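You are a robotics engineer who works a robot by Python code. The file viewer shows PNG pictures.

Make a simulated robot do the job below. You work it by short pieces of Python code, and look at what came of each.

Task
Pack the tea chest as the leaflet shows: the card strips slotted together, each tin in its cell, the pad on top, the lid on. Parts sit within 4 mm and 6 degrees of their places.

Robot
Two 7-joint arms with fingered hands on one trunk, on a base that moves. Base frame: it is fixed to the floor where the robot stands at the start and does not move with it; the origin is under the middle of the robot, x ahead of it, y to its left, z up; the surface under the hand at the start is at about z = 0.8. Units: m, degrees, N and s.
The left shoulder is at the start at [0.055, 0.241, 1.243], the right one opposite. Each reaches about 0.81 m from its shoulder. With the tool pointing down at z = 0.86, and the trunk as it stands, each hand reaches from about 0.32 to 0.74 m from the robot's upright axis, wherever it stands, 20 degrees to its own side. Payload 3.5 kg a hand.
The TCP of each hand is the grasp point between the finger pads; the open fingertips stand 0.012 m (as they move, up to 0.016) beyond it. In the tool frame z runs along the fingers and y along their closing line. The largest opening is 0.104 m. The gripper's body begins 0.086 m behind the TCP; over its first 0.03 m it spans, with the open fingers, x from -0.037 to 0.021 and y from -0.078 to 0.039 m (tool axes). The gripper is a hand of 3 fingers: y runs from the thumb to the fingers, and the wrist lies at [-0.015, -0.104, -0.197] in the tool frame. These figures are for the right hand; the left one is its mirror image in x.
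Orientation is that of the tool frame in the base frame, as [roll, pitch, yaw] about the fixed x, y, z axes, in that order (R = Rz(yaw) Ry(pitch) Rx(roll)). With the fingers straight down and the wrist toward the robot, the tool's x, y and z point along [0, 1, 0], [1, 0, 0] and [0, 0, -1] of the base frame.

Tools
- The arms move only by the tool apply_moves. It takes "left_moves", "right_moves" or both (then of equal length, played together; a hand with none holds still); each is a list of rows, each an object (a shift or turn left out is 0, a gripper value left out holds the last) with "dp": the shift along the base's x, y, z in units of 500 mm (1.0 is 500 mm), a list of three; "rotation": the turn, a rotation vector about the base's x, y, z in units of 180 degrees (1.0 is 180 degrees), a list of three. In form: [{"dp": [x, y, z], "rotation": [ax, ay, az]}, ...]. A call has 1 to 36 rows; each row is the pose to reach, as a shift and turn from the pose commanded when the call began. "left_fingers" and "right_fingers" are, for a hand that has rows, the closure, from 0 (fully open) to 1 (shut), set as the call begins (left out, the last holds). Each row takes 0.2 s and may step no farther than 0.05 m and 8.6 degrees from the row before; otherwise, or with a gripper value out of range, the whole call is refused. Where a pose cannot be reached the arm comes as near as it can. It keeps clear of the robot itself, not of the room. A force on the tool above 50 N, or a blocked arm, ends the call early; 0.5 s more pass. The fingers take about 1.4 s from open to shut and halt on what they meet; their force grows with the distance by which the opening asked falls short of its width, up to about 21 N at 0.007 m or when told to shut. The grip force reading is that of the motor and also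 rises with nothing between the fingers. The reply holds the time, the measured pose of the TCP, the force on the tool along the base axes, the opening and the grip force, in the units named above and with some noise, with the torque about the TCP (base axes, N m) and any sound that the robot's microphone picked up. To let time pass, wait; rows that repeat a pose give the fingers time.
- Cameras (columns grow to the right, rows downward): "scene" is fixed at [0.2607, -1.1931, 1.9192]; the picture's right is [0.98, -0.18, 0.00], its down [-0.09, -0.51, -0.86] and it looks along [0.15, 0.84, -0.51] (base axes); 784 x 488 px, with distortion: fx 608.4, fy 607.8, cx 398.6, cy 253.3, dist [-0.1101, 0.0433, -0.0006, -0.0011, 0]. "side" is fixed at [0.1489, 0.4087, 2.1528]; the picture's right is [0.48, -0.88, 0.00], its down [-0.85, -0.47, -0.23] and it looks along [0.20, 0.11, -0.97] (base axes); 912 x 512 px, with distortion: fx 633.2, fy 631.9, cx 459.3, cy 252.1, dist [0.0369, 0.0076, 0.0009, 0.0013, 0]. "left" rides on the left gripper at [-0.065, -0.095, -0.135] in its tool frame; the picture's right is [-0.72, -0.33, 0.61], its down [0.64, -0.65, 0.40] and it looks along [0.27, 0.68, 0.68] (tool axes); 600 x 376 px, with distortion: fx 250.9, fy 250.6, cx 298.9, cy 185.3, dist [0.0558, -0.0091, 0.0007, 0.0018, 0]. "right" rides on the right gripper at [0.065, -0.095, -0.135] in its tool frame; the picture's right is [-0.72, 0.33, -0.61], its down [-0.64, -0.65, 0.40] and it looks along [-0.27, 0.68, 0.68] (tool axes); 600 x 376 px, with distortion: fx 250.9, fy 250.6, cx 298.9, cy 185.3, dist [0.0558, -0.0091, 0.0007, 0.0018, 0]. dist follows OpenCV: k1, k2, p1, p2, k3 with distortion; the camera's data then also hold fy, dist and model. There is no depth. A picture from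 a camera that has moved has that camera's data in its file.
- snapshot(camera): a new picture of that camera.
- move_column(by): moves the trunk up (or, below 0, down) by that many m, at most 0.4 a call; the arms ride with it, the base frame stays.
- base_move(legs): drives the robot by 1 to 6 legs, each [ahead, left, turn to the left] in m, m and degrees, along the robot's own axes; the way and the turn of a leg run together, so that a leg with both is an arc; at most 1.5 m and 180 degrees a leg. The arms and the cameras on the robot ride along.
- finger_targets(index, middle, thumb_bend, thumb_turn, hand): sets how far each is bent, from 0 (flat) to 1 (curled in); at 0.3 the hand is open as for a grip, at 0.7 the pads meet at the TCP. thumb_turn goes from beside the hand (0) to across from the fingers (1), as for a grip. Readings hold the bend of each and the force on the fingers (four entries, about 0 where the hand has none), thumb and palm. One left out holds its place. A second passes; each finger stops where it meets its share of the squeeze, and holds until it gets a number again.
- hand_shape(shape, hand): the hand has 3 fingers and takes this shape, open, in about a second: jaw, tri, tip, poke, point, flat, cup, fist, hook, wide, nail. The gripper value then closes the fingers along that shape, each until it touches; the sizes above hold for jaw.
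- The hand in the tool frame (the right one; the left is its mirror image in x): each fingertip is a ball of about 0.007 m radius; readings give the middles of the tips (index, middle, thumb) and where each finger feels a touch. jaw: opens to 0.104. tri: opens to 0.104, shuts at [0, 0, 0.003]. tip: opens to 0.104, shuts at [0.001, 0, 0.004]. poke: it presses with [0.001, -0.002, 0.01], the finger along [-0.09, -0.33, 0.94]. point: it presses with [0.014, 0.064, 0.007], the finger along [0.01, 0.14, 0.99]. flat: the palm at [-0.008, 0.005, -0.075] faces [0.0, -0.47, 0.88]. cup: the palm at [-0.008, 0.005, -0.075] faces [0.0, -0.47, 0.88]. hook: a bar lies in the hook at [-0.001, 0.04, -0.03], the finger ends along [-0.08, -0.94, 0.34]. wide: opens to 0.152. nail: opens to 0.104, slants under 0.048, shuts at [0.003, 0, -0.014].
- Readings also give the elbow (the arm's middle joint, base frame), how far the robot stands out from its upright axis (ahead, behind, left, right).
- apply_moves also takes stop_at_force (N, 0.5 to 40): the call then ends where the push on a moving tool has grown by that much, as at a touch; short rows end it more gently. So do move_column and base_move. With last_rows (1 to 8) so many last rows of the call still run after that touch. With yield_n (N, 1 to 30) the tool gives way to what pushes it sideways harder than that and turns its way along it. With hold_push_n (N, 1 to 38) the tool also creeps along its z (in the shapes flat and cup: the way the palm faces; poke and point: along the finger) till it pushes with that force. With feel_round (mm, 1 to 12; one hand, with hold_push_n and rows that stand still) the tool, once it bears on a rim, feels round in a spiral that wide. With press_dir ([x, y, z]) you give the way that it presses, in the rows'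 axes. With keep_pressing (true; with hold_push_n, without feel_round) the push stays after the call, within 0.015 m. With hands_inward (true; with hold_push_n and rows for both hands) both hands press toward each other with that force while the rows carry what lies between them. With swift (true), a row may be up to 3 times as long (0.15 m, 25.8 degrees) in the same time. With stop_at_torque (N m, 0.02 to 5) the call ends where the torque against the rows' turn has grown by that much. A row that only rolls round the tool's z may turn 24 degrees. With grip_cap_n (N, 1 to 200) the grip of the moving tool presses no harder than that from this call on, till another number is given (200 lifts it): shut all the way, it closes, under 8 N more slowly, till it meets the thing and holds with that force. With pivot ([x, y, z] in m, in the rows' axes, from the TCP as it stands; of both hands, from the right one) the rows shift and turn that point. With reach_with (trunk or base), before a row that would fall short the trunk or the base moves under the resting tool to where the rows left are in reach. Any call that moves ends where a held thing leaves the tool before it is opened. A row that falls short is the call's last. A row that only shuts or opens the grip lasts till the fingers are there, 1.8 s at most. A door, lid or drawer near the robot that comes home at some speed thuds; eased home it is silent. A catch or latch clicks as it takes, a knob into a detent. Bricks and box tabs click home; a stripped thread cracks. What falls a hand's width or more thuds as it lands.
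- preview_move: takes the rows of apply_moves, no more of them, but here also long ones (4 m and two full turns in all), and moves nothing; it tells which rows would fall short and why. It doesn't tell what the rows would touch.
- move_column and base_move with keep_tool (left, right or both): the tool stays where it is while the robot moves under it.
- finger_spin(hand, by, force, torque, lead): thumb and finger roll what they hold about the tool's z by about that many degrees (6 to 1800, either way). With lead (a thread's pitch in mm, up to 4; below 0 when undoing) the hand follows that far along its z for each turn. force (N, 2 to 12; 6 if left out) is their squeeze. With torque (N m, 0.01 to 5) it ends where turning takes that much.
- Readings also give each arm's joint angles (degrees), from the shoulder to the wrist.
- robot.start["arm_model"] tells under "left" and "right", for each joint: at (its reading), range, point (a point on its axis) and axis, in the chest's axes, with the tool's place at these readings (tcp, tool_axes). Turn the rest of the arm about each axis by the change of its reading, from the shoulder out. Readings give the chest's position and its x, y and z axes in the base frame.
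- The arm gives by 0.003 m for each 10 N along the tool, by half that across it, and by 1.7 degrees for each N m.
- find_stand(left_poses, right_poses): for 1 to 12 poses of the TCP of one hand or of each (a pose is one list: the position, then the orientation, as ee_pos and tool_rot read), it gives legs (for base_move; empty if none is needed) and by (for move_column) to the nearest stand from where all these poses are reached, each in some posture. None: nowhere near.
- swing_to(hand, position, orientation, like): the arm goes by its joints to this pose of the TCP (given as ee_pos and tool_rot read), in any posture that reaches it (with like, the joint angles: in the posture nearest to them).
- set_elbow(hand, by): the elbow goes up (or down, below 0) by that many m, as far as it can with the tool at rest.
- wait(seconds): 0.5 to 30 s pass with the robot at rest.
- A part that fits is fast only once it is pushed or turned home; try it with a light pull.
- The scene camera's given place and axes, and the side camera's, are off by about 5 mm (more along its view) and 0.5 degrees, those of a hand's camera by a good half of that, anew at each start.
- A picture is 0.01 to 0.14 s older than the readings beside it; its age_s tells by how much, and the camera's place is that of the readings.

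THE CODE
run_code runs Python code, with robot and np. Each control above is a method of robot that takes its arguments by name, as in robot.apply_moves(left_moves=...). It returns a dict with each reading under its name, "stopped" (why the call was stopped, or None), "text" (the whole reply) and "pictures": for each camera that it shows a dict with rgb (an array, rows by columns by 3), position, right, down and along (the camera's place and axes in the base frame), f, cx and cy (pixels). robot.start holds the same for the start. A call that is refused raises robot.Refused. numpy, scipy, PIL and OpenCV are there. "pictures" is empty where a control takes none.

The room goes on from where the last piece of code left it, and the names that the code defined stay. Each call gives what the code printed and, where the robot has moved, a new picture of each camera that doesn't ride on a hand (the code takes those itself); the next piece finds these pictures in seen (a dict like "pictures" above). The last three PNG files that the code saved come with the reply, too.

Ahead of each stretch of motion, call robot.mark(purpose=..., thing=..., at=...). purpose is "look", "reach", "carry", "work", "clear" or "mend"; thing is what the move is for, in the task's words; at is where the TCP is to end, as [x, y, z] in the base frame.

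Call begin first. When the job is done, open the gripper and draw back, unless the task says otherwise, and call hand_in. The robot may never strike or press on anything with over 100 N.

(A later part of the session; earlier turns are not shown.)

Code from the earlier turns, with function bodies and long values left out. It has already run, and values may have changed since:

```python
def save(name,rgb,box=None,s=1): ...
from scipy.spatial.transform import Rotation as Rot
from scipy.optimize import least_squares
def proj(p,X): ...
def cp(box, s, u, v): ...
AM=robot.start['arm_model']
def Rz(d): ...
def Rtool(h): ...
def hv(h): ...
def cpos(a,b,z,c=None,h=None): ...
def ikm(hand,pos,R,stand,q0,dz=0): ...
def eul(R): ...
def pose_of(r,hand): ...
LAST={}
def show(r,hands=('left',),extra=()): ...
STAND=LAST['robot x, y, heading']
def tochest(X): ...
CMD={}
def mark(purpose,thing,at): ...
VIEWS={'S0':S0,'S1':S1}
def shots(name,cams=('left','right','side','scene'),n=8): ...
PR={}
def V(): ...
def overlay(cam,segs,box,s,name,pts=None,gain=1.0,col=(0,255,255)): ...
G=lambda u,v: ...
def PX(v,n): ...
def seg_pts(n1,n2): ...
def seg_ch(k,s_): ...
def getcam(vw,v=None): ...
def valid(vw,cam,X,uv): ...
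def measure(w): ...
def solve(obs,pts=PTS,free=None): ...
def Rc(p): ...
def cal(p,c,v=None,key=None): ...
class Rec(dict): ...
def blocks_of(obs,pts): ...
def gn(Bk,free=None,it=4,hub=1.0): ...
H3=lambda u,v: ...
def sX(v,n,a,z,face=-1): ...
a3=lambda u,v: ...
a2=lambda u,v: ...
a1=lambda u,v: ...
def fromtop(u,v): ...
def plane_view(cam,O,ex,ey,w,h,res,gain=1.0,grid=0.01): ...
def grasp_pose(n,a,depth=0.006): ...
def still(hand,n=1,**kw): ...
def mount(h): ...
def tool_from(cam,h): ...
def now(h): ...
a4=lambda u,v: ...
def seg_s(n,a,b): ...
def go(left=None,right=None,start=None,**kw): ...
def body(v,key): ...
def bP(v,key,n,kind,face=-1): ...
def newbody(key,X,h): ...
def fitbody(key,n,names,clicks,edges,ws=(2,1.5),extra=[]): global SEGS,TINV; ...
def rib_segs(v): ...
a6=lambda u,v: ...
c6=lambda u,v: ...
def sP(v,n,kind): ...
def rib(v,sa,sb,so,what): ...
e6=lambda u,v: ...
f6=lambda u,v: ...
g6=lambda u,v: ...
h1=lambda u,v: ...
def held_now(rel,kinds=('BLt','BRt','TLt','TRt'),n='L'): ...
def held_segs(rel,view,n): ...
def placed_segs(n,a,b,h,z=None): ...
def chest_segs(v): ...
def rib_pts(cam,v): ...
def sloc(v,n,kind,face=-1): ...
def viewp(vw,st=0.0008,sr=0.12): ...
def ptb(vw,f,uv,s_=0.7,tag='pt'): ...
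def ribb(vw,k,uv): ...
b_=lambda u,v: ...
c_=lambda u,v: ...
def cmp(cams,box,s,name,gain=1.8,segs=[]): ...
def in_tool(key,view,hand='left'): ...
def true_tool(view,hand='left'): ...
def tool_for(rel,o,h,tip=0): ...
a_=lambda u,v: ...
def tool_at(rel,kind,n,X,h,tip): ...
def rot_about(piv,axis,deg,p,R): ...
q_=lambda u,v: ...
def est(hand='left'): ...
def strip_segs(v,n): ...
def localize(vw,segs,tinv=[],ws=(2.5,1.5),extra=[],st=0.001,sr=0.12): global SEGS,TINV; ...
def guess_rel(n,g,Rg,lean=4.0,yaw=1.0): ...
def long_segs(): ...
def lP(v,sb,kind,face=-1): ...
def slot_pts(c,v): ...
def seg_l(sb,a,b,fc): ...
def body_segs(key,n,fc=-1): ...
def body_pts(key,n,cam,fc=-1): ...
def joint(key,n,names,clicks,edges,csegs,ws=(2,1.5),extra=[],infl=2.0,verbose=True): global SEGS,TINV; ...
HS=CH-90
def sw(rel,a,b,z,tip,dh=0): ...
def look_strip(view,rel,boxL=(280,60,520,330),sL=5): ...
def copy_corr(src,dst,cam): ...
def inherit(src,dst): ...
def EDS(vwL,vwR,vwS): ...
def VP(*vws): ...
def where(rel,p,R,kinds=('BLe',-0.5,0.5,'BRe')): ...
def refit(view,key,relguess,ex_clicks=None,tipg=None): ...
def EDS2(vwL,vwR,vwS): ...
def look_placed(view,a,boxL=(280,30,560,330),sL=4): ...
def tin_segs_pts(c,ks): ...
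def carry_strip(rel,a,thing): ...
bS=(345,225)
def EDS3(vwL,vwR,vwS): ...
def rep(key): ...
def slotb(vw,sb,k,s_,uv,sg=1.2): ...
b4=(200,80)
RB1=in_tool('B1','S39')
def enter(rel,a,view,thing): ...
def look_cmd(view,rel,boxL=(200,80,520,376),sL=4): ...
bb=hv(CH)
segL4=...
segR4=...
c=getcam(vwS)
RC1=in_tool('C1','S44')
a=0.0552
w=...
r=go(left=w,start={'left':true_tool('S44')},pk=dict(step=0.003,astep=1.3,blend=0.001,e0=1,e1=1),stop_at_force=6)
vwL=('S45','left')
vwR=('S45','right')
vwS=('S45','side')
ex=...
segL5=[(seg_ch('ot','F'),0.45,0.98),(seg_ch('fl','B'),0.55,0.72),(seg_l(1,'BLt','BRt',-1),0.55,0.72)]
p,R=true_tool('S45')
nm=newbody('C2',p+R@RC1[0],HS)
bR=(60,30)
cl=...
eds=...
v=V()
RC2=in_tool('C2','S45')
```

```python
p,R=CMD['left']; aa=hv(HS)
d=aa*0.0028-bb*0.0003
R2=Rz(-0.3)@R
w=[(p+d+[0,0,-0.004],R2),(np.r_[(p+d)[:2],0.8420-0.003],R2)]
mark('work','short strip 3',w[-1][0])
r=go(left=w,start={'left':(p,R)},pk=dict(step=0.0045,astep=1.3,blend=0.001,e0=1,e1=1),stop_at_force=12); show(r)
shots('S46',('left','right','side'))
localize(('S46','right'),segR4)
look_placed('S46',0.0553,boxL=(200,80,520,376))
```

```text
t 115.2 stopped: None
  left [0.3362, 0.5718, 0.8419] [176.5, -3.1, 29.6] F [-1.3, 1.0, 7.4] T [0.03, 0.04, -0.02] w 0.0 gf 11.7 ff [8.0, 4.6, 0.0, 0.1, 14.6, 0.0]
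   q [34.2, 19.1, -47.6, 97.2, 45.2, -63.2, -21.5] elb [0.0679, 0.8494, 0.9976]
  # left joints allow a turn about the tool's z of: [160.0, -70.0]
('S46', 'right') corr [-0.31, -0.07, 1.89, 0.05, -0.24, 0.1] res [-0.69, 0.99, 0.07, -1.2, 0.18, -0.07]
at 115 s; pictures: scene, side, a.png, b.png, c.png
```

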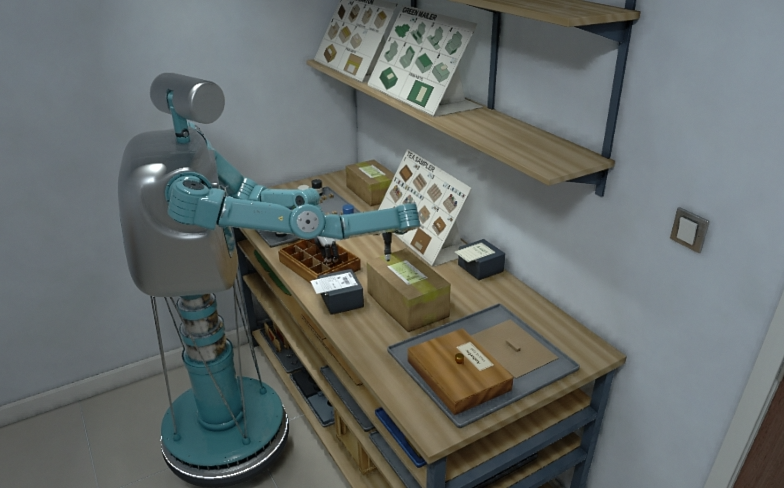

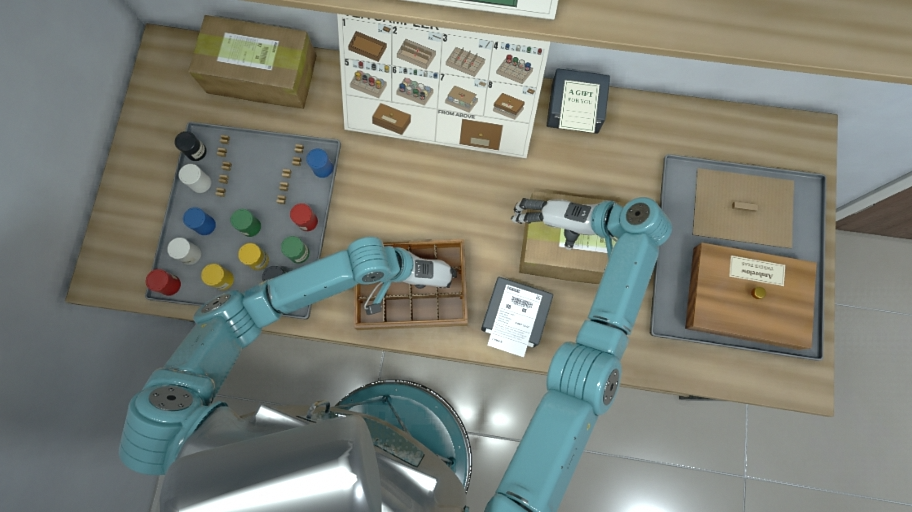

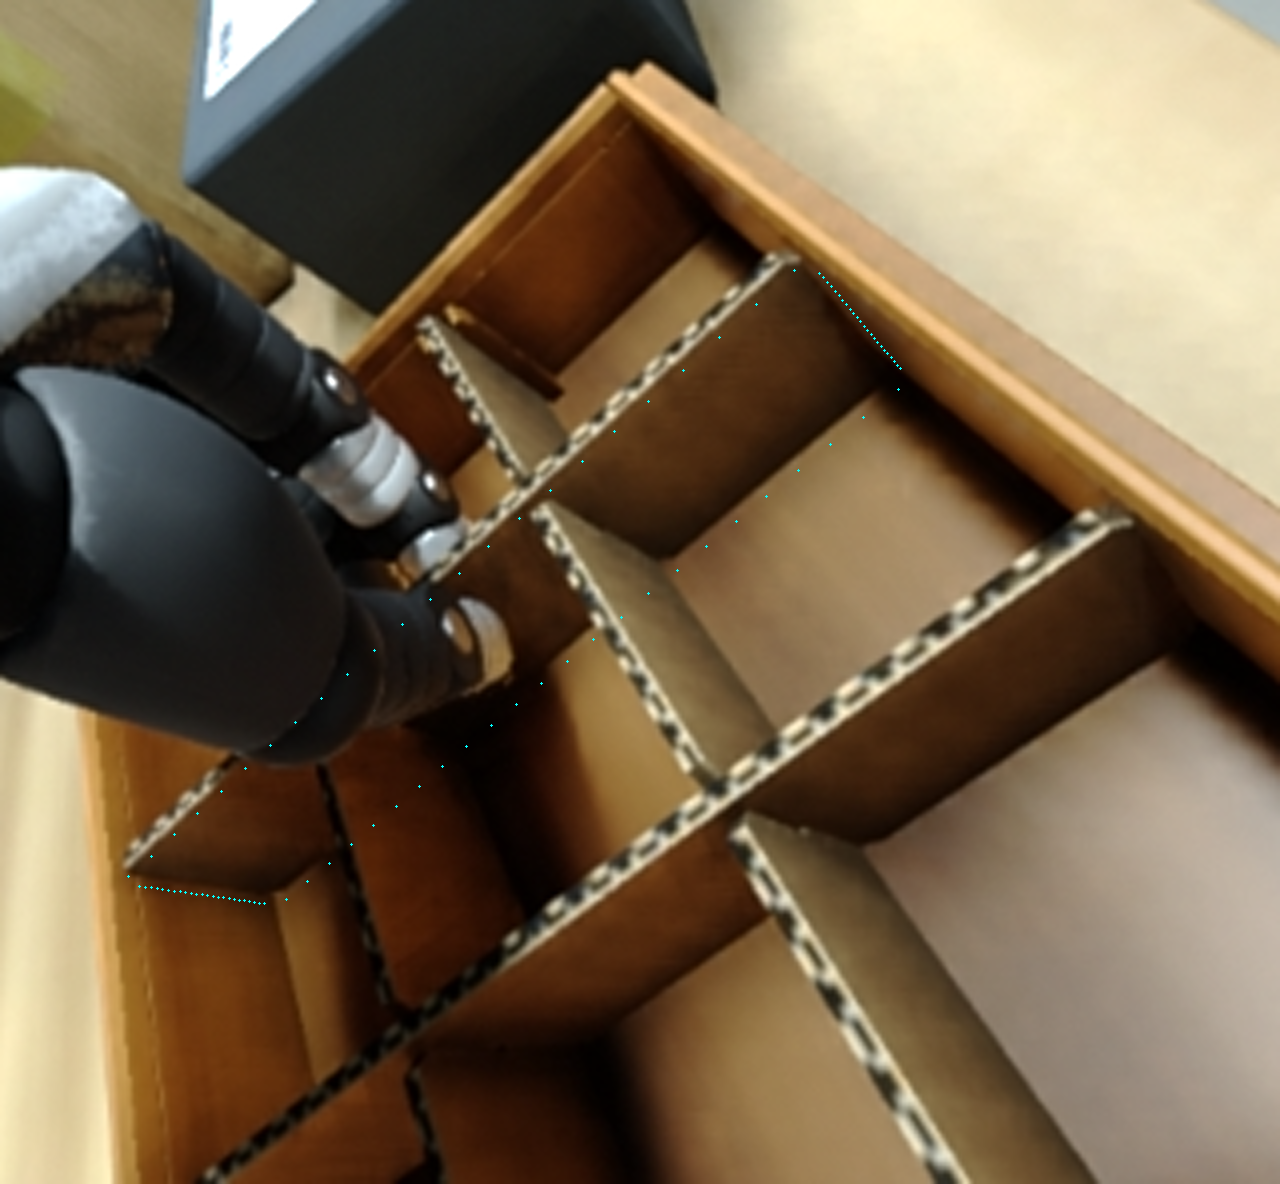

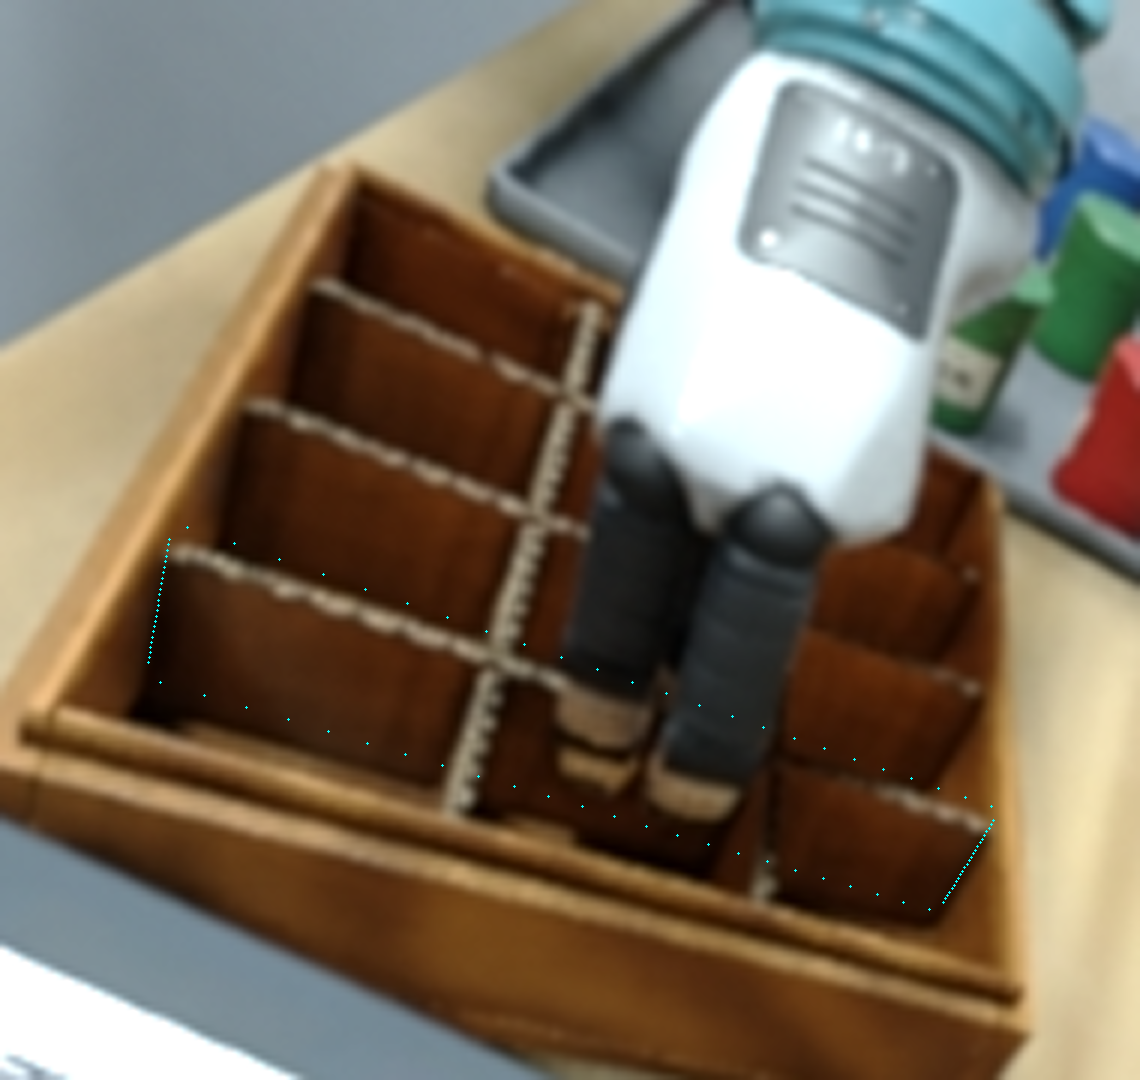

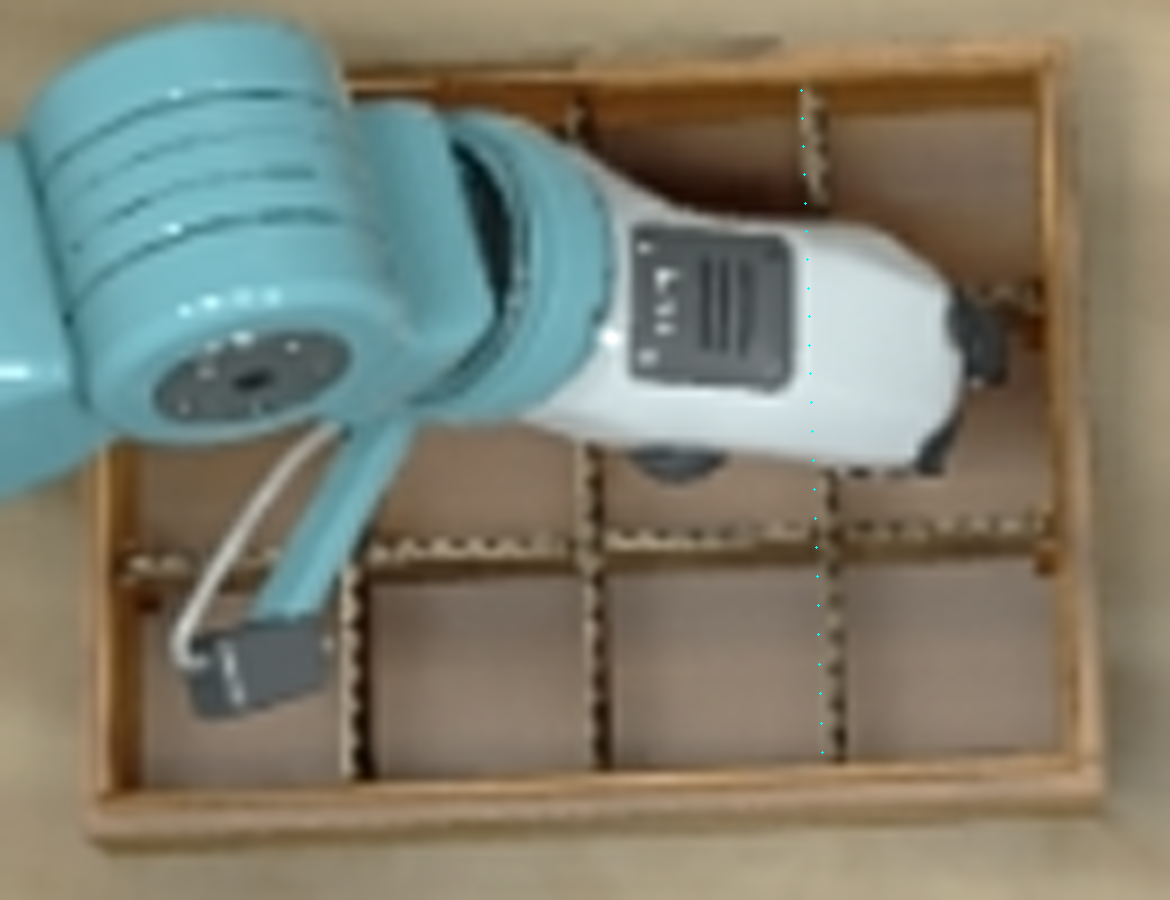

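```python
D1=[];D2=[]
for k in ['S28','S29','S30','S31','S32','S33','S34','S39','S40','S44','S45','S38','S43']:
    t=true_tool(k)[0]; n_=tool_from(VIEWS[k]['left'],'left')[0]; e=np.array(VIEWS[k]['r']['left_ee_pos'])
    D1.append(t-n_); D2.append(t-e); print(k,((t-n_)*1000).round(1),((t-e)*1000).round(1))
D1=np.array(D1);D2=np.array(D2); print(D1[:11].mean(0)*1000,D1[:11].std(0)*1000,D2[:11].mean(0)*1000,D2[:11].std(0)*1000,((D1+D2)/2)[:11].std(0)*1000)
v=V()
TINS={k:np.array([v[k+'x'],v[k+'y']]) for k in 'r1 r2 g1 g2 w1 w2 b1 b2 y1 y2 k1 k2'.split()}
print({k:x.round(4) for k,x in TINS.items()}, v['tin_top'],v['tin_bot'],v['tin_r'],v['tin_rb'])
print(STAND)
```

```text
S28 [-0.5  0.5  0.1] [0.4 0.2 0.6]
S29 [-0.2  0.2  0.4] [-1.3  1.2 -0. ]
S30 [0.  0.6 0.6] [0.2 1.  0.7]
S31 [-0.3  0.9  0.7] [ 0.1  1.  -0.7]
S32 [-0.5  0.4 -0.3] [-0.2  1.4  0.3]
S33 [ 0.1  1.2 -0.6] [-0.1  0.7  0.5]
S34 [0.1 1.1 0.5] [-0.5  1.3  0.6]
S39 [ 1.6  2.1 -0.2] [ 1.4 -0.1  0.1]
S40 [ 0.4  1.1 -0.1] [1.1 1.2 0.2]
S44 [ 0.7  1.4 -0.4] [1.5 2.1 1.1]
S45 [ 0.7  0.5 -1.1] [ 0.9  0.7 -0.3]
S38 [-0.2  0.3 -1.5] [ 1.   1.5 -0.6]
S43 [-0.1 -0.3  0.4] [-0.4  0.7  0.5]
[ 0.1848  0.9038 -0.0281] [0.5978 0.5105 0.5347] [0.327  0.9589 0.2689] [0.8176 0.5572 0.4725] [0.657  0.3404 0.3478]
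{'r1': array([0.0581, 1.0732]), 'r2': array([0.3214, 0.8931]), 'g1': array([0.2514, 0.8709]), 'g2': array([0.2508, 0.9955]), 'w1': array([0.1353, 1.0737]), 'w2': array([0.2816, 1.1472]), 'b1': array([0.2052, 1.0835]), 'b2': array([0.4438, 0.9294]), 'y1': array([0.1225, 0.981 ]), 'y2': array([0.1961, 0.9394]), 'k1': array([0.1793, 0.8699]), 'k2': array([0.3388, 1.1978])} 0.8665128985845971 0.8054009503264709 0.022709718393769805 0.022083766997535358
[-0.1054, 0.5018, 7.2]
at 115 s; pictures: none, as the robot has not moved
```

```python
CELLS=[(a,b) for b in(0.055,0,-0.055) for a in(-0.0825,-0.0275,0.0275,0.0825)]
ORDER=['r2','g1','w1','b2','y2','k1','r1','y1','b1','w2','g2','k2']
def hand_pts(w):
    """centres and radii of finger parts that lie below the tins' tops (tool x,y), tin centre at (0.002,0)"""
    yf=w/2+0.007; P=[]
    for x in(-0.0065,0.0115):
        for t in np.linspace(0,1,5): P.append((x*(1+0.2*t)-0.002,yf+0.014*t,0.007+0.0015*t))
    for t in np.linspace(0,1,3): P.append((-0.002,-yf-0.001-0.004*t,0.007+0.002*t))
    return np.array(P)
def clear(c,h,w,others):
    P=hand_pts(w); X=c+P[:,:1]*hv(h+90)[:2]+P[:,1:2]*hv(h)[:2]
    return min([(np.linalg.norm(X-o,axis=1)-P[:,2]-0.0227).min() for o in others]+[0.05])
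left=dict(TINS); q0=np.array([17.4,47,-5.7,88.2,35.7,-61.5,20.0])
for k in ORDER:
    c=left.pop(k); out=[]
    for h in range(-45,66,10):
        cl_=clear(c,h,0.060,list(left.values()))
        q,e,pts,mg=ikm('left',np.r_[c,0.8635],Rtool(h),STAND,q0); q2,e2,_,mg2=ikm('left',np.r_[c,0.95],Rtool(h),STAND,q)
        out.append(f"{h}:{cl_*1000:.0f}/{min(mg,mg2):.0f}{'!' if max(e,e2)>1 else ''}")
    print(k,' '.join(out))
done=[]
for a,b in CELLS:
    c=cpos(a,b,0)[:2]; out=[]
    for h in (-35,-30,-27,-24,-21,-15,0,15):
        q,e,pts,mg=ikm('left',np.r_[c,0.87],Rtool(h),STAND,q0); q2,e2,_,mg2=ikm('left',np.r_[c,0.95],Rtool(h),STAND,q)
        out.append(f"{h}:{clear(c,h,0.052,done)*1000:.1f}/{min(mg,mg2):.0f}{'!' if max(e,e2)>1 else ''}")
    done.append(c); print((a,b),' '.join(out))
```

```text
r2 -45:32/44 -35:25/39 -25:18/34 -15:11/30 -5:5/27 5:1/24 15:-0/23 25:1/22 35:5/19 45:11/16 55:18/4 65:25/9
g1 -45:15/26 -35:12/22 -25:6/18 -15:1/14 -5:-1/11 5:-1/9 15:2/7 25:8/6 35:14/6 45:21/7 55:29/8 65:36/7
w1 -45:14/13 -35:5/18 -25:-3/25 -15:-10/26 -5:-13/25 5:-10/29 15:-12/25 25:-12/21 35:-6/18 45:2/16 55:11/14 65:20/14
b2 -45:50/27 -35:50/38 -25:50/42 -15:50/43 -5:50/43 5:50/41 15:50/38 25:50/35 35:50/29 45:50/24 55:50/18 65:50/16
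y2 -45:13/28 -35:11/24 -25:11/20 -15:14/16 -5:18/12 5:9/9 15:1/6 25:-4/4 35:-5/3 45:-2/2 55:-5/3 65:-3/5
k1 -45:50/14 -35:50/10 -25:50/6 -15:50/2 -5:50/0! 5:50/0! 15:50/0! 25:50/0! 35:50/0! 45:50/0! 55:50/0! 65:50/0!
r1 -45:29/21 -35:31/23 -25:34/24 -15:41/15 -5:48/25 5:50/25 15:50/21 25:50/17 35:50/13 45:50/10 55:50/8 65:50/7
y1 -45:50/25 -35:50/24 -25:50/20 -15:47/16 -5:46/12 5:47/8 15:46/5 25:47/2 35:48/0! 45:49/0! 55:49/0! 65:49/0!
b1 -45:17/25 -35:20/25 -25:26/25 -15:34/36 -5:30/42 5:23/38 15:18/34 25:16/30 35:17/28 45:17/26 55:17/25 65:20/25
w2 -45:44/-6! -35:38/11 -25:30/27 -15:21/37 -5:12/46 5:4/49 15:-3/50 25:-7/48 35:-6/46 45:-6/39 55:-7/33 65:-3/27
g2 -45:50/49 -35:50/44 -25:50/39 -15:50/34 -5:50/30 5:50/26 15:50/23 25:50/21 35:50/19 45:50/19 55:50/16 65:50/6
k2 -45:50/-6! -35:50/-6! -25:50/-6! -15:50/-6! -5:50/-6! 5:50/7 15:50/23 25:50/31 35:50/36 45:50/39 55:50/40 65:50/37
(-0.0825, 0.055) -35:50.0/21 -30:50.0/19 -27:50.0/19 -24:50.0/18 -21:50.0/17 -15:50.0/16 0:50.0/14 15:50.0/10
(-0.0275, 0.055) -35:-4.6/27 -30:-1.5/26 -27:0.4/25 -24:2.3/24 -21:4.3/24 -15:8.3/23 0:18.2/20 15:27.5/11
(0.0275, 0.055) -35:-4.6/33 -30:-1.5/32 -27:0.4/31 -24:2.3/29 -21:4.3/28 -15:8.3/25 0:18.2/20 15:27.5/15
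(0.0825, 0.055) -35:-4.6/37 -30:-1.5/36 -27:0.4/33 -24:2.3/32 -21:4.3/31 -15:8.3/29 0:18.2/24 15:27.5/15
(-0.0825, 0) -35:-0.9/10 -30:-1.8/9 -27:-1.9/8 -24:-1.6/8 -21:-1.0/7 -15:-1.8/6 0:-14.4/5 15:-24.3/3
(-0.0275, 0) -35:-4.6/17 -30:-1.8/16 -27:-1.9/15 -24:-1.6/15 -21:-1.0/14 -15:-1.8/14 0:-14.4/11 15:-24.3/5
(0.0275, 0) -35:-4.6/25 -30:-1.8/24 -27:-1.9/24 -24:-1.6/23 -21:-1.0/23 -15:-1.8/21 0:-14.4/13 15:-24.3/3
(0.0825, 0) -35:-4.6/31 -30:-1.5/29 -27:0.4/27 -24:2.3/26 -21:3.0/25 -15:-1.8/23 0:-14.4/16 15:-24.3/17
(-0.0825, -0.055) -35:-0.9/1 -30:-1.8/0! -27:-1.9/0! -24:-1.6/0! -21:-1.0/0! -15:-1.8/0! 0:-14.4/0! 15:-24.3/0
(-0.0275, -0.055) -35:-4.6/8 -30:-1.8/7 -27:-1.9/7 -24:-1.6/6 -21:-1.0/6 -15:-1.8/6 0:-14.4/6 15:-24.3/8
(0.0275, -0.055) -35:-4.6/17 -30:-1.8/16 -27:-1.9/16 -24:-1.6/16 -21:-1.0/16 -15:-1.8/16 0:-14.4/6 15:-24.3/5
(0.0825, -0.055) -35:-4.6/25 -30:-1.5/25 -27:0.4/22 -24:2.3/22 -21:3.0/21 -15:-1.8/19 0:-14.4/8 15:-24.3/3
at 115 s; pictures: none, as the robot has not moved
```

```python
print(AM['left']['range'])
qs=np.array(LAST['left_joint angles'])
done=[]
for a,b in CELLS:
    c=cpos(a,b,0)[:2]; out=[]
    for h in (-110,-100,-95,-90,-60,-45):
        q,e,pts,mg=ikm('left',np.r_[c,0.87],Rtool(h),STAND,qs); q2,e2,_,mg2=ikm('left',np.r_[c,0.95],Rtool(h),STAND,q)
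        out.append(f"{h}:{clear(c,h,0.052,done)*1000:.1f}/{mg:.0f},{mg2:.0f}{'!' if max(e,e2)>1 else ''}")
        if h==-100: qq=(q.round(0),q2.round(0))
    done.append(c); print((a,b),' '.join(out),qq)
```

```text
[[-66.0, 170.0], [-23.0, 147.0], [-147.0, 147.0], [2.0, 144.0], [-164.0, 164.0], [-115.0, 115.0], [-172.0, 172.0]]
(-0.0825, 0.055) -110:50.0/35,28 -100:50.0/38,30 -95:50.0/39,32 -90:50.0/41,33 -60:50.0/38,31 -45:50.0/32,25 (array([ 52.,  39., -58.,  87.,  93., -77., -73.]), array([ 58.,  41., -53.,  94.,  96., -85., -64.]))
(-0.0275, 0.055) -110:9.4/35,28 -100:2.8/39,32 -95:-0.5/41,34 -90:-3.6/41,33 -60:-14.7/44,35 -45:-10.2/38,30 (array([ 57.,  30., -61.,  79.,  91., -76., -71.]), array([ 62.,  32., -57.,  87.,  94., -83., -62.]))
(0.0275, 0.055) -110:9.4/35,28 -100:2.8/40,33 -95:-0.5/42,34 -90:-3.6/43,35 -60:-14.7/45,34 -45:-10.2/44,33 (array([ 61.,  21., -63.,  69.,  90., -75., -71.]), array([ 66.,  23., -59.,  78.,  91., -82., -62.]))
(0.0825, 0.055) -110:9.4/27,26 -100:2.8/31,29 -95:-0.5/32,31 -90:-3.6/34,32 -60:-14.7/35,34 -45:-10.2/35,34 (array([ 61.,   8., -57.,  55.,  82., -78., -74.]), array([ 66.,  10., -52.,  65.,  83., -86., -64.]))
(-0.0825, 0) -110:5.0/36,29 -100:11.6/41,33 -95:14.9/41,33 -90:18.2/39,32 -60:13.8/27,19 -45:3.4/21,13 (array([ 47.,  42., -57., 101.,  88., -74., -64.]), array([ 52.,  43., -52., 108.,  93., -82., -55.]))
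(-0.0275, 0) -110:5.0/37,29 -100:2.8/40,32 -95:-0.5/41,33 -90:-3.6/43,35 -60:-14.7/32,25 -45:-10.2/27,20 (array([ 50.,  32., -59.,  94.,  85., -75., -61.]), array([ 56.,  33., -54., 101.,  89., -83., -52.]))
(0.0275, 0) -110:5.0/36,28 -100:2.8/39,31 -95:-0.5/40,32 -90:-3.6/40,31 -60:-14.7/40,33 -45:-10.2/35,28 (array([ 53.,  22., -59.,  84.,  81., -76., -60.]), array([ 58.,  23., -54.,  92.,  84., -84., -52.]))
(0.0825, 0) -110:5.0/31,27 -100:2.8/33,28 -95:-0.5/35,31 -90:-3.6/36,31 -60:-14.7/38,34 -45:-10.2/34,29 (array([ 54.,  10., -55.,  72.,  76., -79., -62.]), array([ 59.,  11., -51.,  81.,  78., -87., -54.]))
(-0.0825, -0.055) -110:5.0/36,28 -100:11.6/32,24 -95:14.9/30,22 -90:18.2/28,20 -60:13.8/17,8 -45:3.4/12,3 (array([ 39.,  42., -53., 112.,  81., -75., -55.]), array([ 45.,  43., -48., 120.,  87., -83., -46.]))
(-0.0275, -0.055) -110:5.0/36,28 -100:2.8/39,31 -95:-0.5/37,29 -90:-3.6/34,27 -60:-14.7/23,15 -45:-10.2/19,10 (array([ 43.,  32., -56., 105.,  77., -76., -52.]), array([ 49.,  32., -51., 113.,  82., -84., -43.]))
(0.0275, -0.055) -110:5.0/34,27 -100:2.8/37,29 -95:-0.5/38,29 -90:-3.6/40,31 -60:-14.7/31,23 -45:-10.2/27,19 (array([ 46.,  22., -57.,  96.,  74., -78., -52.]), array([ 52.,  21., -52., 104.,  78., -86., -42.]))
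(0.0825, -0.055) -110:5.0/32,26 -100:2.8/35,29 -95:-0.5/35,30 -90:-3.6/36,30 -60:-14.7/38,31 -45:-10.2/34,25 (array([ 49.,  12., -57.,  85.,  71., -78., -53.]), array([ 55.,  11., -53.,  93.,  74., -86., -44.]))
at 115 s; pictures: none, as the robot has not moved
```

```python
left=dict(TINS); q0=np.array([27,45,-30,90,70,-65,-50.0])
for k in ORDER:
    c=left.pop(k); out=[]
    for h in range(-105,-14,10):
        cl_=clear(c,h,0.062,list(left.values()))
        q,e,pts,mg=ikm('left',np.r_[c,0.8635],Rtool(h),STAND,q0); q2,e2,_,mg2=ikm('left',np.r_[c,0.95],Rtool(h),STAND,q)
        out.append(f"{h}:{cl_*1000:.0f}/{min(mg,mg2):.0f}{'!' if max(e,e2)>1 else ''}")
    print(k,' '.join(out))
save('a.png',VIEWS['S43']['side']['rgb'],(335,5,555,165),6)
```

```text
r2 -105:22/24 -95:30/25 -85:37/26 -75:44/29 -65:47/31 -55:40/38 -45:32/44 -35:25/39 -25:17/34 -15:10/30
g1 -105:34/25 -95:31/27 -85:24/32 -75:19/37 -65:15/35 -55:13/30 -45:14/26 -35:11/22 -25:5/18 -15:0/14
w1 -105:10/19 -95:11/23 -85:10/28 -75:12/25 -65:18/25 -55:23/25 -45:14/25 -35:5/29 -25:-4/35 -15:-11/36
b2 -105:50/-6! -95:50/-6! -85:50/-6! -75:50/-6! -65:50/-6! -55:50/12 -45:50/27 -35:50/38 -25:50/44 -15:50/44
y2 -105:-9/25 -95:-13/30 -85:-11/37 -75:-5/40 -65:4/34 -55:13/33 -45:12/28 -35:10/24 -25:10/20 -15:14/16
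k1 -105:50/30 -95:50/31 -85:50/28 -75:50/25 -65:50/22 -55:50/18 -45:50/14 -35:50/10 -25:50/6 -15:50/2
r1 -105:46/27 -95:38/25 -85:32/21 -75:29/16 -65:28/13 -55:30/23 -45:28/25 -35:30/25 -25:34/26 -15:40/29
y1 -105:50/35 -95:50/29 -85:50/25 -75:50/25 -65:50/23 -55:50/25 -45:50/28 -35:50/24 -25:49/20 -15:46/16
b1 -105:28/17 -95:21/20 -85:16/22 -75:15/23 -65:16/25 -55:15/28 -45:16/32 -35:20/37 -25:26/41 -15:34/45
w2 -105:17/-6! -95:24/-6! -85:32/-6! -75:39/-6! -65:46/-6! -55:50/-6! -45:45/-6! -35:38/11 -25:31/27 -15:22/37
g2 -105:50/23 -95:50/22 -85:50/24 -75:50/25 -65:50/29 -55:50/36 -45:50/42 -35:50/44 -25:50/39 -15:50/34
k2 -105:50/-6! -95:50/-6! -85:50/-6! -75:50/-6! -65:50/-6! -55:50/-6! -45:50/-6! -35:50/-6! -25:50/-6! -15:50/-6!
at 115 s; pictures: a.png
```

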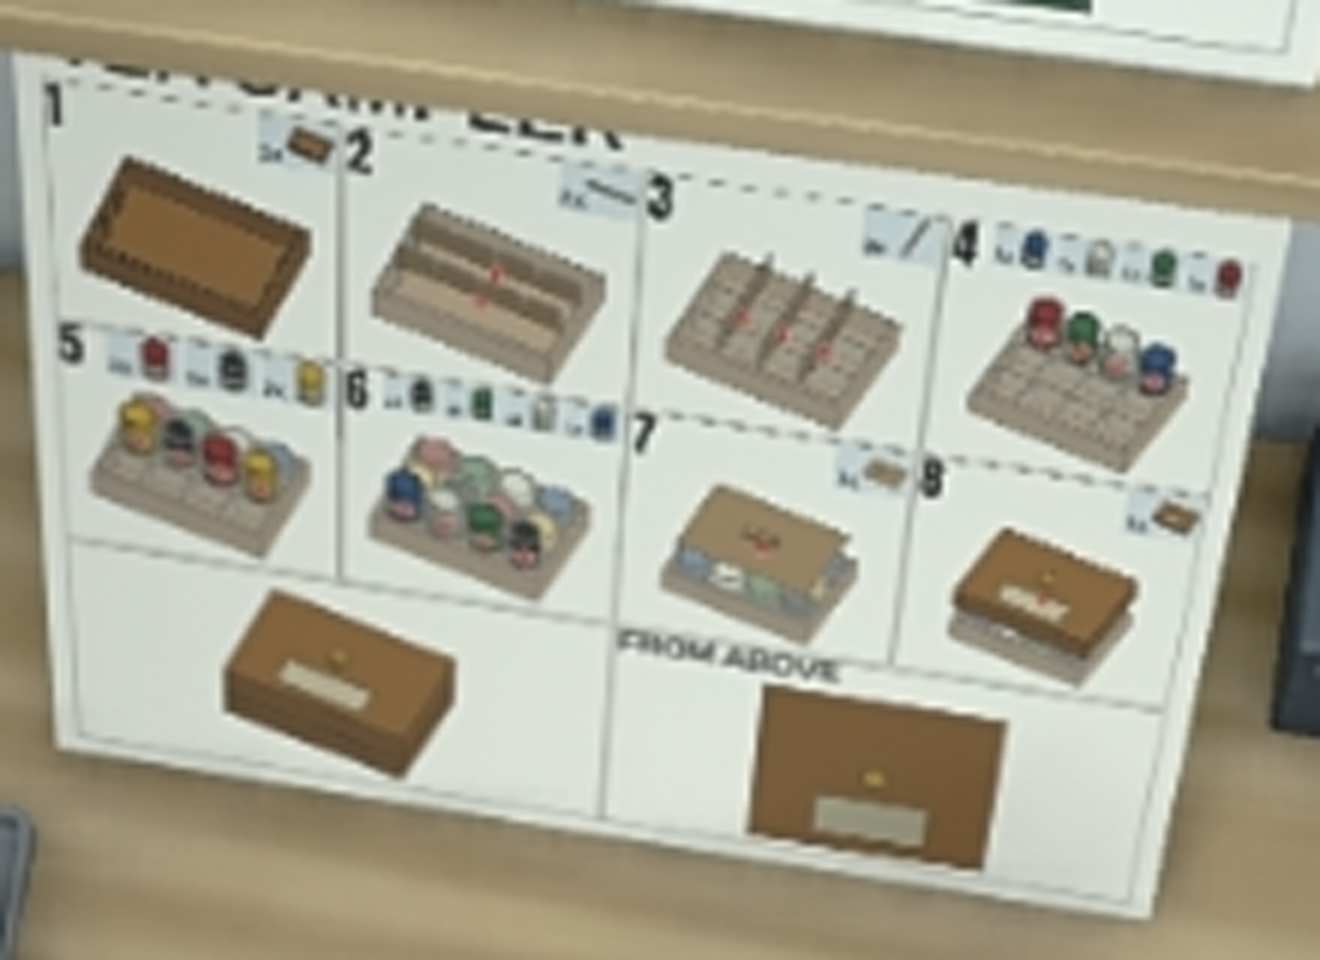

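```python
PICKH=dict(r2=-70,g1=-85,w1=-58,b2=-42,y2=-52,k1=-90,r1=-55,y1=-85,b1=-50,w2=-25,g2=-85,k2=25)
NAME=dict(r='red tin',g='green tin',w='white tin',b='blue tin',y='yellow tin',k='black tin')
def meas():
    p,R=now('left'); p2,R2=pose_of(LAST,'left')
    return (p+p2)/2+[0.00025,0.00093,0.0001],R
def fuse(gain=0.4,z=None):
    """blend the running estimate of the commanded pose with the measured one"""
    c,Rc_=CMD['left']; m,Rm=meas(); d=m-c
    g_=np.array([gain,gain,gain if z is None else z])
    Rn=Rot.from_rotvec(Rot.from_matrix(Rm@Rc_.T).as_rotvec()*gain).as_matrix()@Rc_
    CMD['left']=(c+g_*d,Rn); print('   meas-cmd mm',(d*1000).round(1),'rot',Rot.from_matrix(Rm@Rc_.T).as_rotvec(degrees=True).round(1)); return m,Rm
GZ=0.8665-0.003
def tin_grasp(k):
    h=PICKH[k]; return np.r_[TINS[k],GZ]-hv(h+90)*0.002,Rtool(h)
def reach_tin(k,lift=0.05,stop_above=0.0,fingers=0.40,preview=False):
    p,R=CMD['left']; g,Rg=tin_grasp(k); zt=max(p[2]+lift,0.918)
    w=[(np.r_[p[:2],p[2]+0.02],None),(np.r_[p[:2],zt],None),(np.r_[g[:2],0.92],Rg),(g+[0,0,stop_above],Rg)]
    if preview: return go(left=w,start={'left':(p,R)},pk=dict(blend=0.03),preview=True)
    mark('reach',NAME[k[0]],g)
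    return go(left=w,start={'left':(p,R)},pk=dict(blend=0.03),left_fingers=fingers)
mark('clear','short strip 3',CMD['left'][0]+[0,0,0.05])
r=still('left',1,left_fingers=0.895); show(r)
m,Rm=meas(); print(m,CMD['left'][0])
CMD['left']=(np.r_[m[:2],m[2]-0.003],Rm)
reach_tin('r2',preview=True)
```

```text
t 117.2 stopped: None
  left [0.3373, 0.5707, 0.8433] [176.5, -3.1, 29.6] F [-0.5, -0.2, -0.7] T [-0.02, 0.0, 0.0] w 0.0098 gf 0.0 ff [0.1, 0.0, 0.0, 0.1, 0.0, 0.1]
   q [34.2, 19.2, -47.6, 97.5, 45.1, -63.3, -21.3] elb [0.0647, 0.8467, 0.9965]
  # left joints allow a turn about the tool's z of: [160.0, -70.0]
[0.3366 0.5718 0.8428] [0.3377 0.572  0.839 ]
13 rows every row is in reach
left fingertips at the last pose, as now bent (base frame): [[0.318, 0.878, 0.858], [0.334, 0.885, 0.858], [0.315, 0.905, 0.859]]
at 117 s; pictures: scene, side
```

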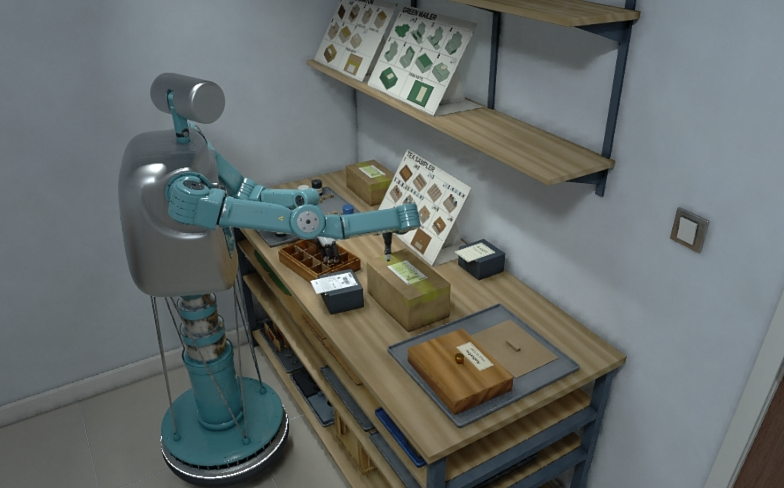

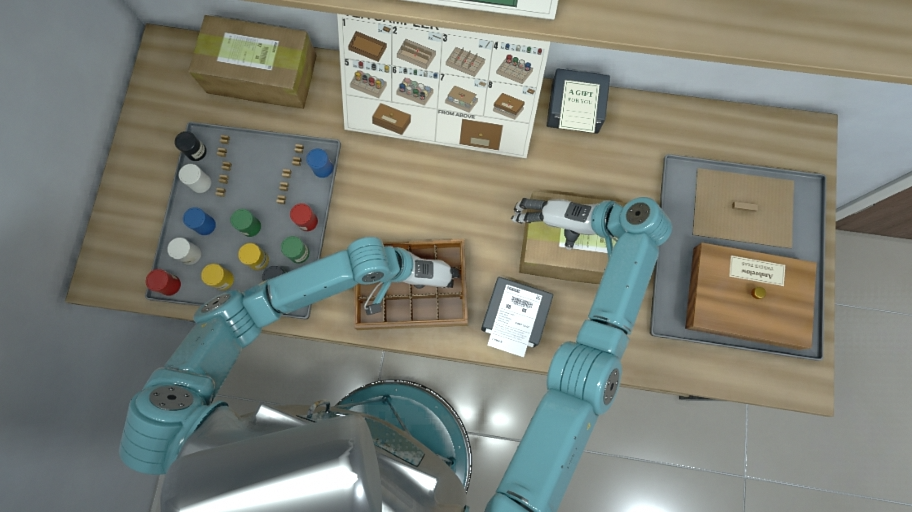

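```python
p,R=CMD['left']
r=go(left=[(p+[0,0,0.045],R)],start={'left':(p,R)},pk=dict(e0=1,e1=0))
p,R=CMD['left']; g,Rg=tin_grasp('r2')
mark('reach','red tin',g)
w=[(np.r_[p[:2],0.915],None),(np.r_[g[:2],0.92],Rg),(g+[0,0,0.022],Rg)]
r=go(left=w,start={'left':(p,R)},pk=dict(blend=0.03,e0=1),left_fingers=0.41); show(r); print(r['left_fingertips'])
fuse()
shots('T1',('left','side'))
vw=('T1','left'); localize(vw,[],['r2','g1','k1'])
v=V(); c=getcam(vw); p,R=true_tool('T1'); print(p-g)
overlay(c,[],(150,40,500,376),4,'a.png',gain=1.3,pts=np.vstack([tin_segs_pts(c,['r2','g1','k1']),proj(c,np.array([p+R@np.array(t) for t in r['left_fingertips']]))]))
```

```text
t 120.7 stopped: None
  left [0.3187, 0.894, 0.8839] [179.9, -0.2, 20.3] F [0.8, 1.1, -0.3] T [-0.01, 0.01, 0.02] w 0.0617 gf 0.0 ff [0.1, 0.1, 0.0, 0.0, 0.0, 0.0]
   q [35.9, 49.6, -26.4, 80.6, 89.2, -79.7, -70.0] elb [0.0152, 0.9843, 1.0797]
  # left joints allow a turn about the tool's z of: [120.0, -150.0]
[[-0.0052, 0.0372, 0.0033], [0.0117, 0.0373, 0.0043], [0.0012, -0.0389, 0.0027]]
   meas-cmd mm [-0.6  2.6 -1. ] rot [-0.2 -0.3  0.1]
('T1', 'left') corr [0.08, 0.02, 0.98, 0.0, -0.45, -0.01] res [-0.12, -0.32, -0.1]
[-0.0007  0.0028  0.0213]
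at 121 s; pictures: scene, side, a.png
```

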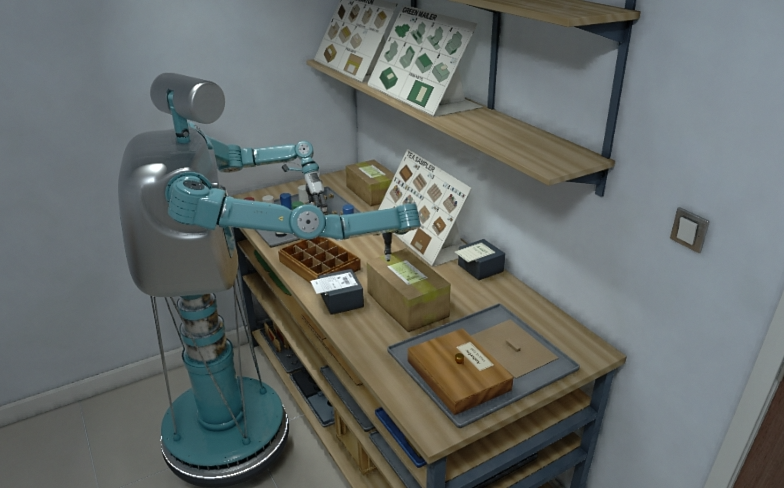

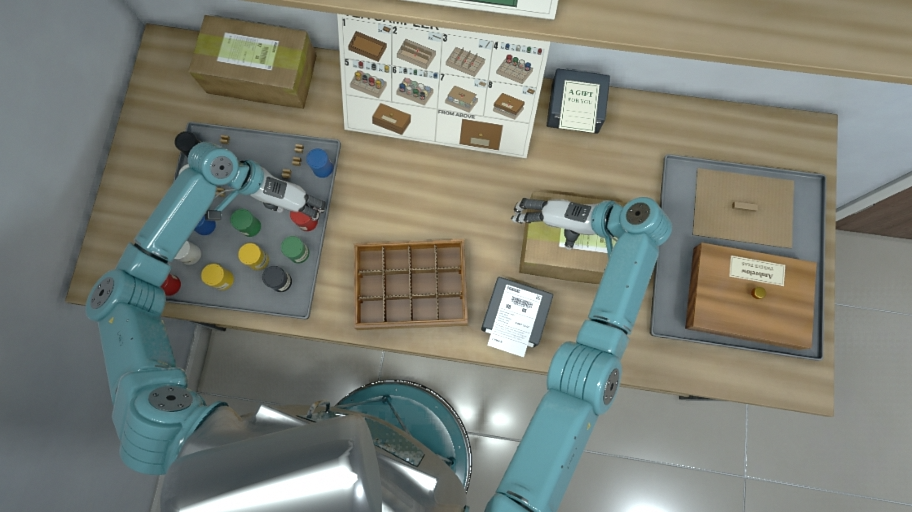

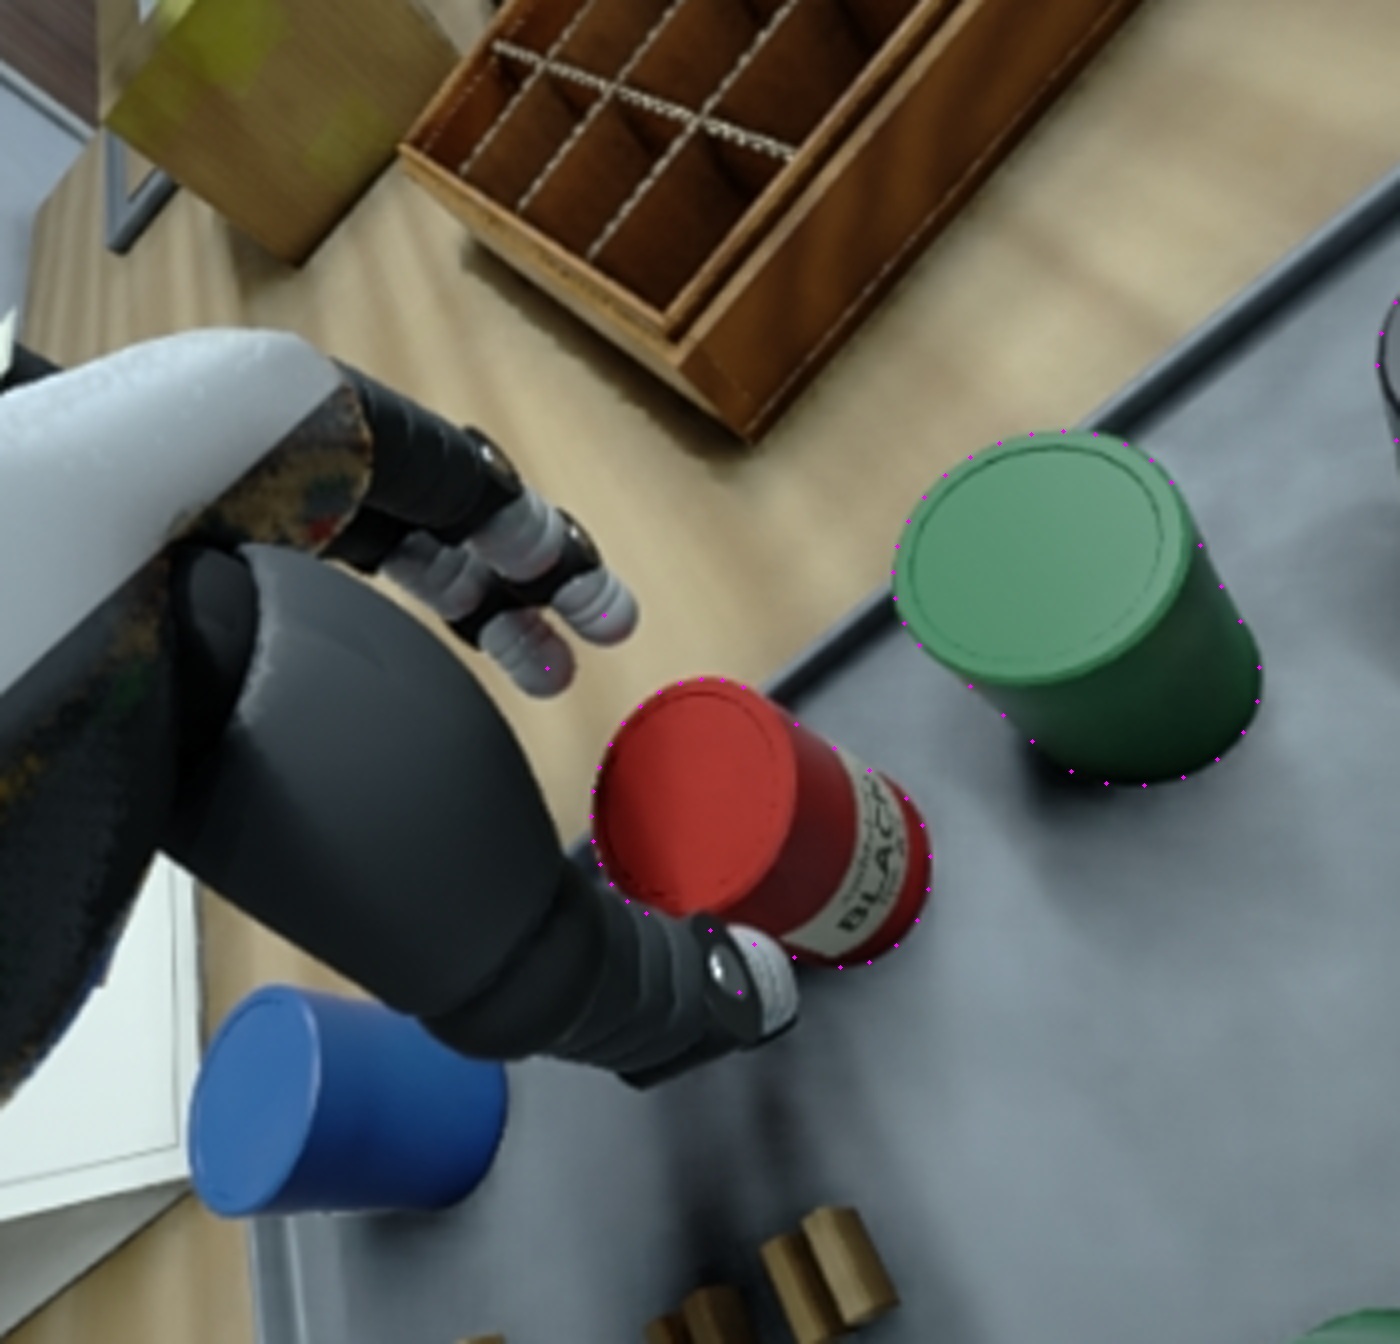

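```python
def tin_centre(tips):
    T=np.array(tips)[:,:2]
    f=lambda x:np.r_[np.linalg.norm(T-x[:2],axis=1)-x[2],0.3*(x[2]-0.0288)]
    s=least_squares(f,[0.002,0,0.029]).x; return s
fuse(0.3)
r=go(left=[(g,Rg)],start={'left':CMD['left']},pk=dict(step=0.02,e0=1,e1=1)); show(r); fuse()
r=still('left',1,left_fingers=1.0,grip_cap_n=12); show(r); print(r['left_fingertips'],tin_centre(r['left_fingertips']))
print([ (k,r[k]) for k in r if k.startswith('left') and 'touch' in k])
shots('T2',('left',))
save('a.png',np.clip(VIEWS['T2']['left']['rgbf']*1.3,0,255),(200,90,450,340),5)
```

```text
meas-cmd mm [-0.3  1.6 -0.6] rot [-0.1 -0.2  0.1]
t 121.5 stopped: None
  left [0.3195, 0.8915, 0.8619] [-179.9, 0.3, 20.1] F [0.3, -1.1, 0.5] T [0.0, 0.03, 0.02] w 0.0617 gf 0.1 ff [0.1, 0.0, 0.0, 0.1, 0.0, 0.0]
   q [35.5, 47.8, -27.4, 77.6, 88.0, -78.4, -72.0] elb [0.019, 0.9776, 1.075]
  # left joints allow a turn about the tool's z of: [110.0, -280.0]
   meas-cmd mm [ 0.6  0.5 -1.7] rot [0.  0.2 0.2]
t 123.2 stopped: None
  left [0.3194, 0.8916, 0.862] [-179.9, 0.3, 20.1] F [-0.3, -0.9, -0.1] T [-0.04, -0.02, 0.04] w 0.0381 gf 11.8 ff [7.4, 4.7, 0.0, 0.0, 11.6, 0.0]
   q [35.4, 47.8, -27.4, 77.7, 88.0, -78.4, -72.0] elb [0.019, 0.9776, 1.075]
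  # left joints allow a turn about the tool's z of: [110.0, -280.0]
[[-0.0061, 0.0259, 0.0042], [0.0111, 0.0255, 0.004], [0.0008, -0.0292, 0.0033]] [ 0.0019 -0.0011  0.0282]
[('left_touch', [[-0.0048, 0.0213, 0.0039], [0.0085, 0.0211, 0.0043], [-0.0001, -0.023, 0.003]])]
at 123 s; pictures: scene, side, a.png
```

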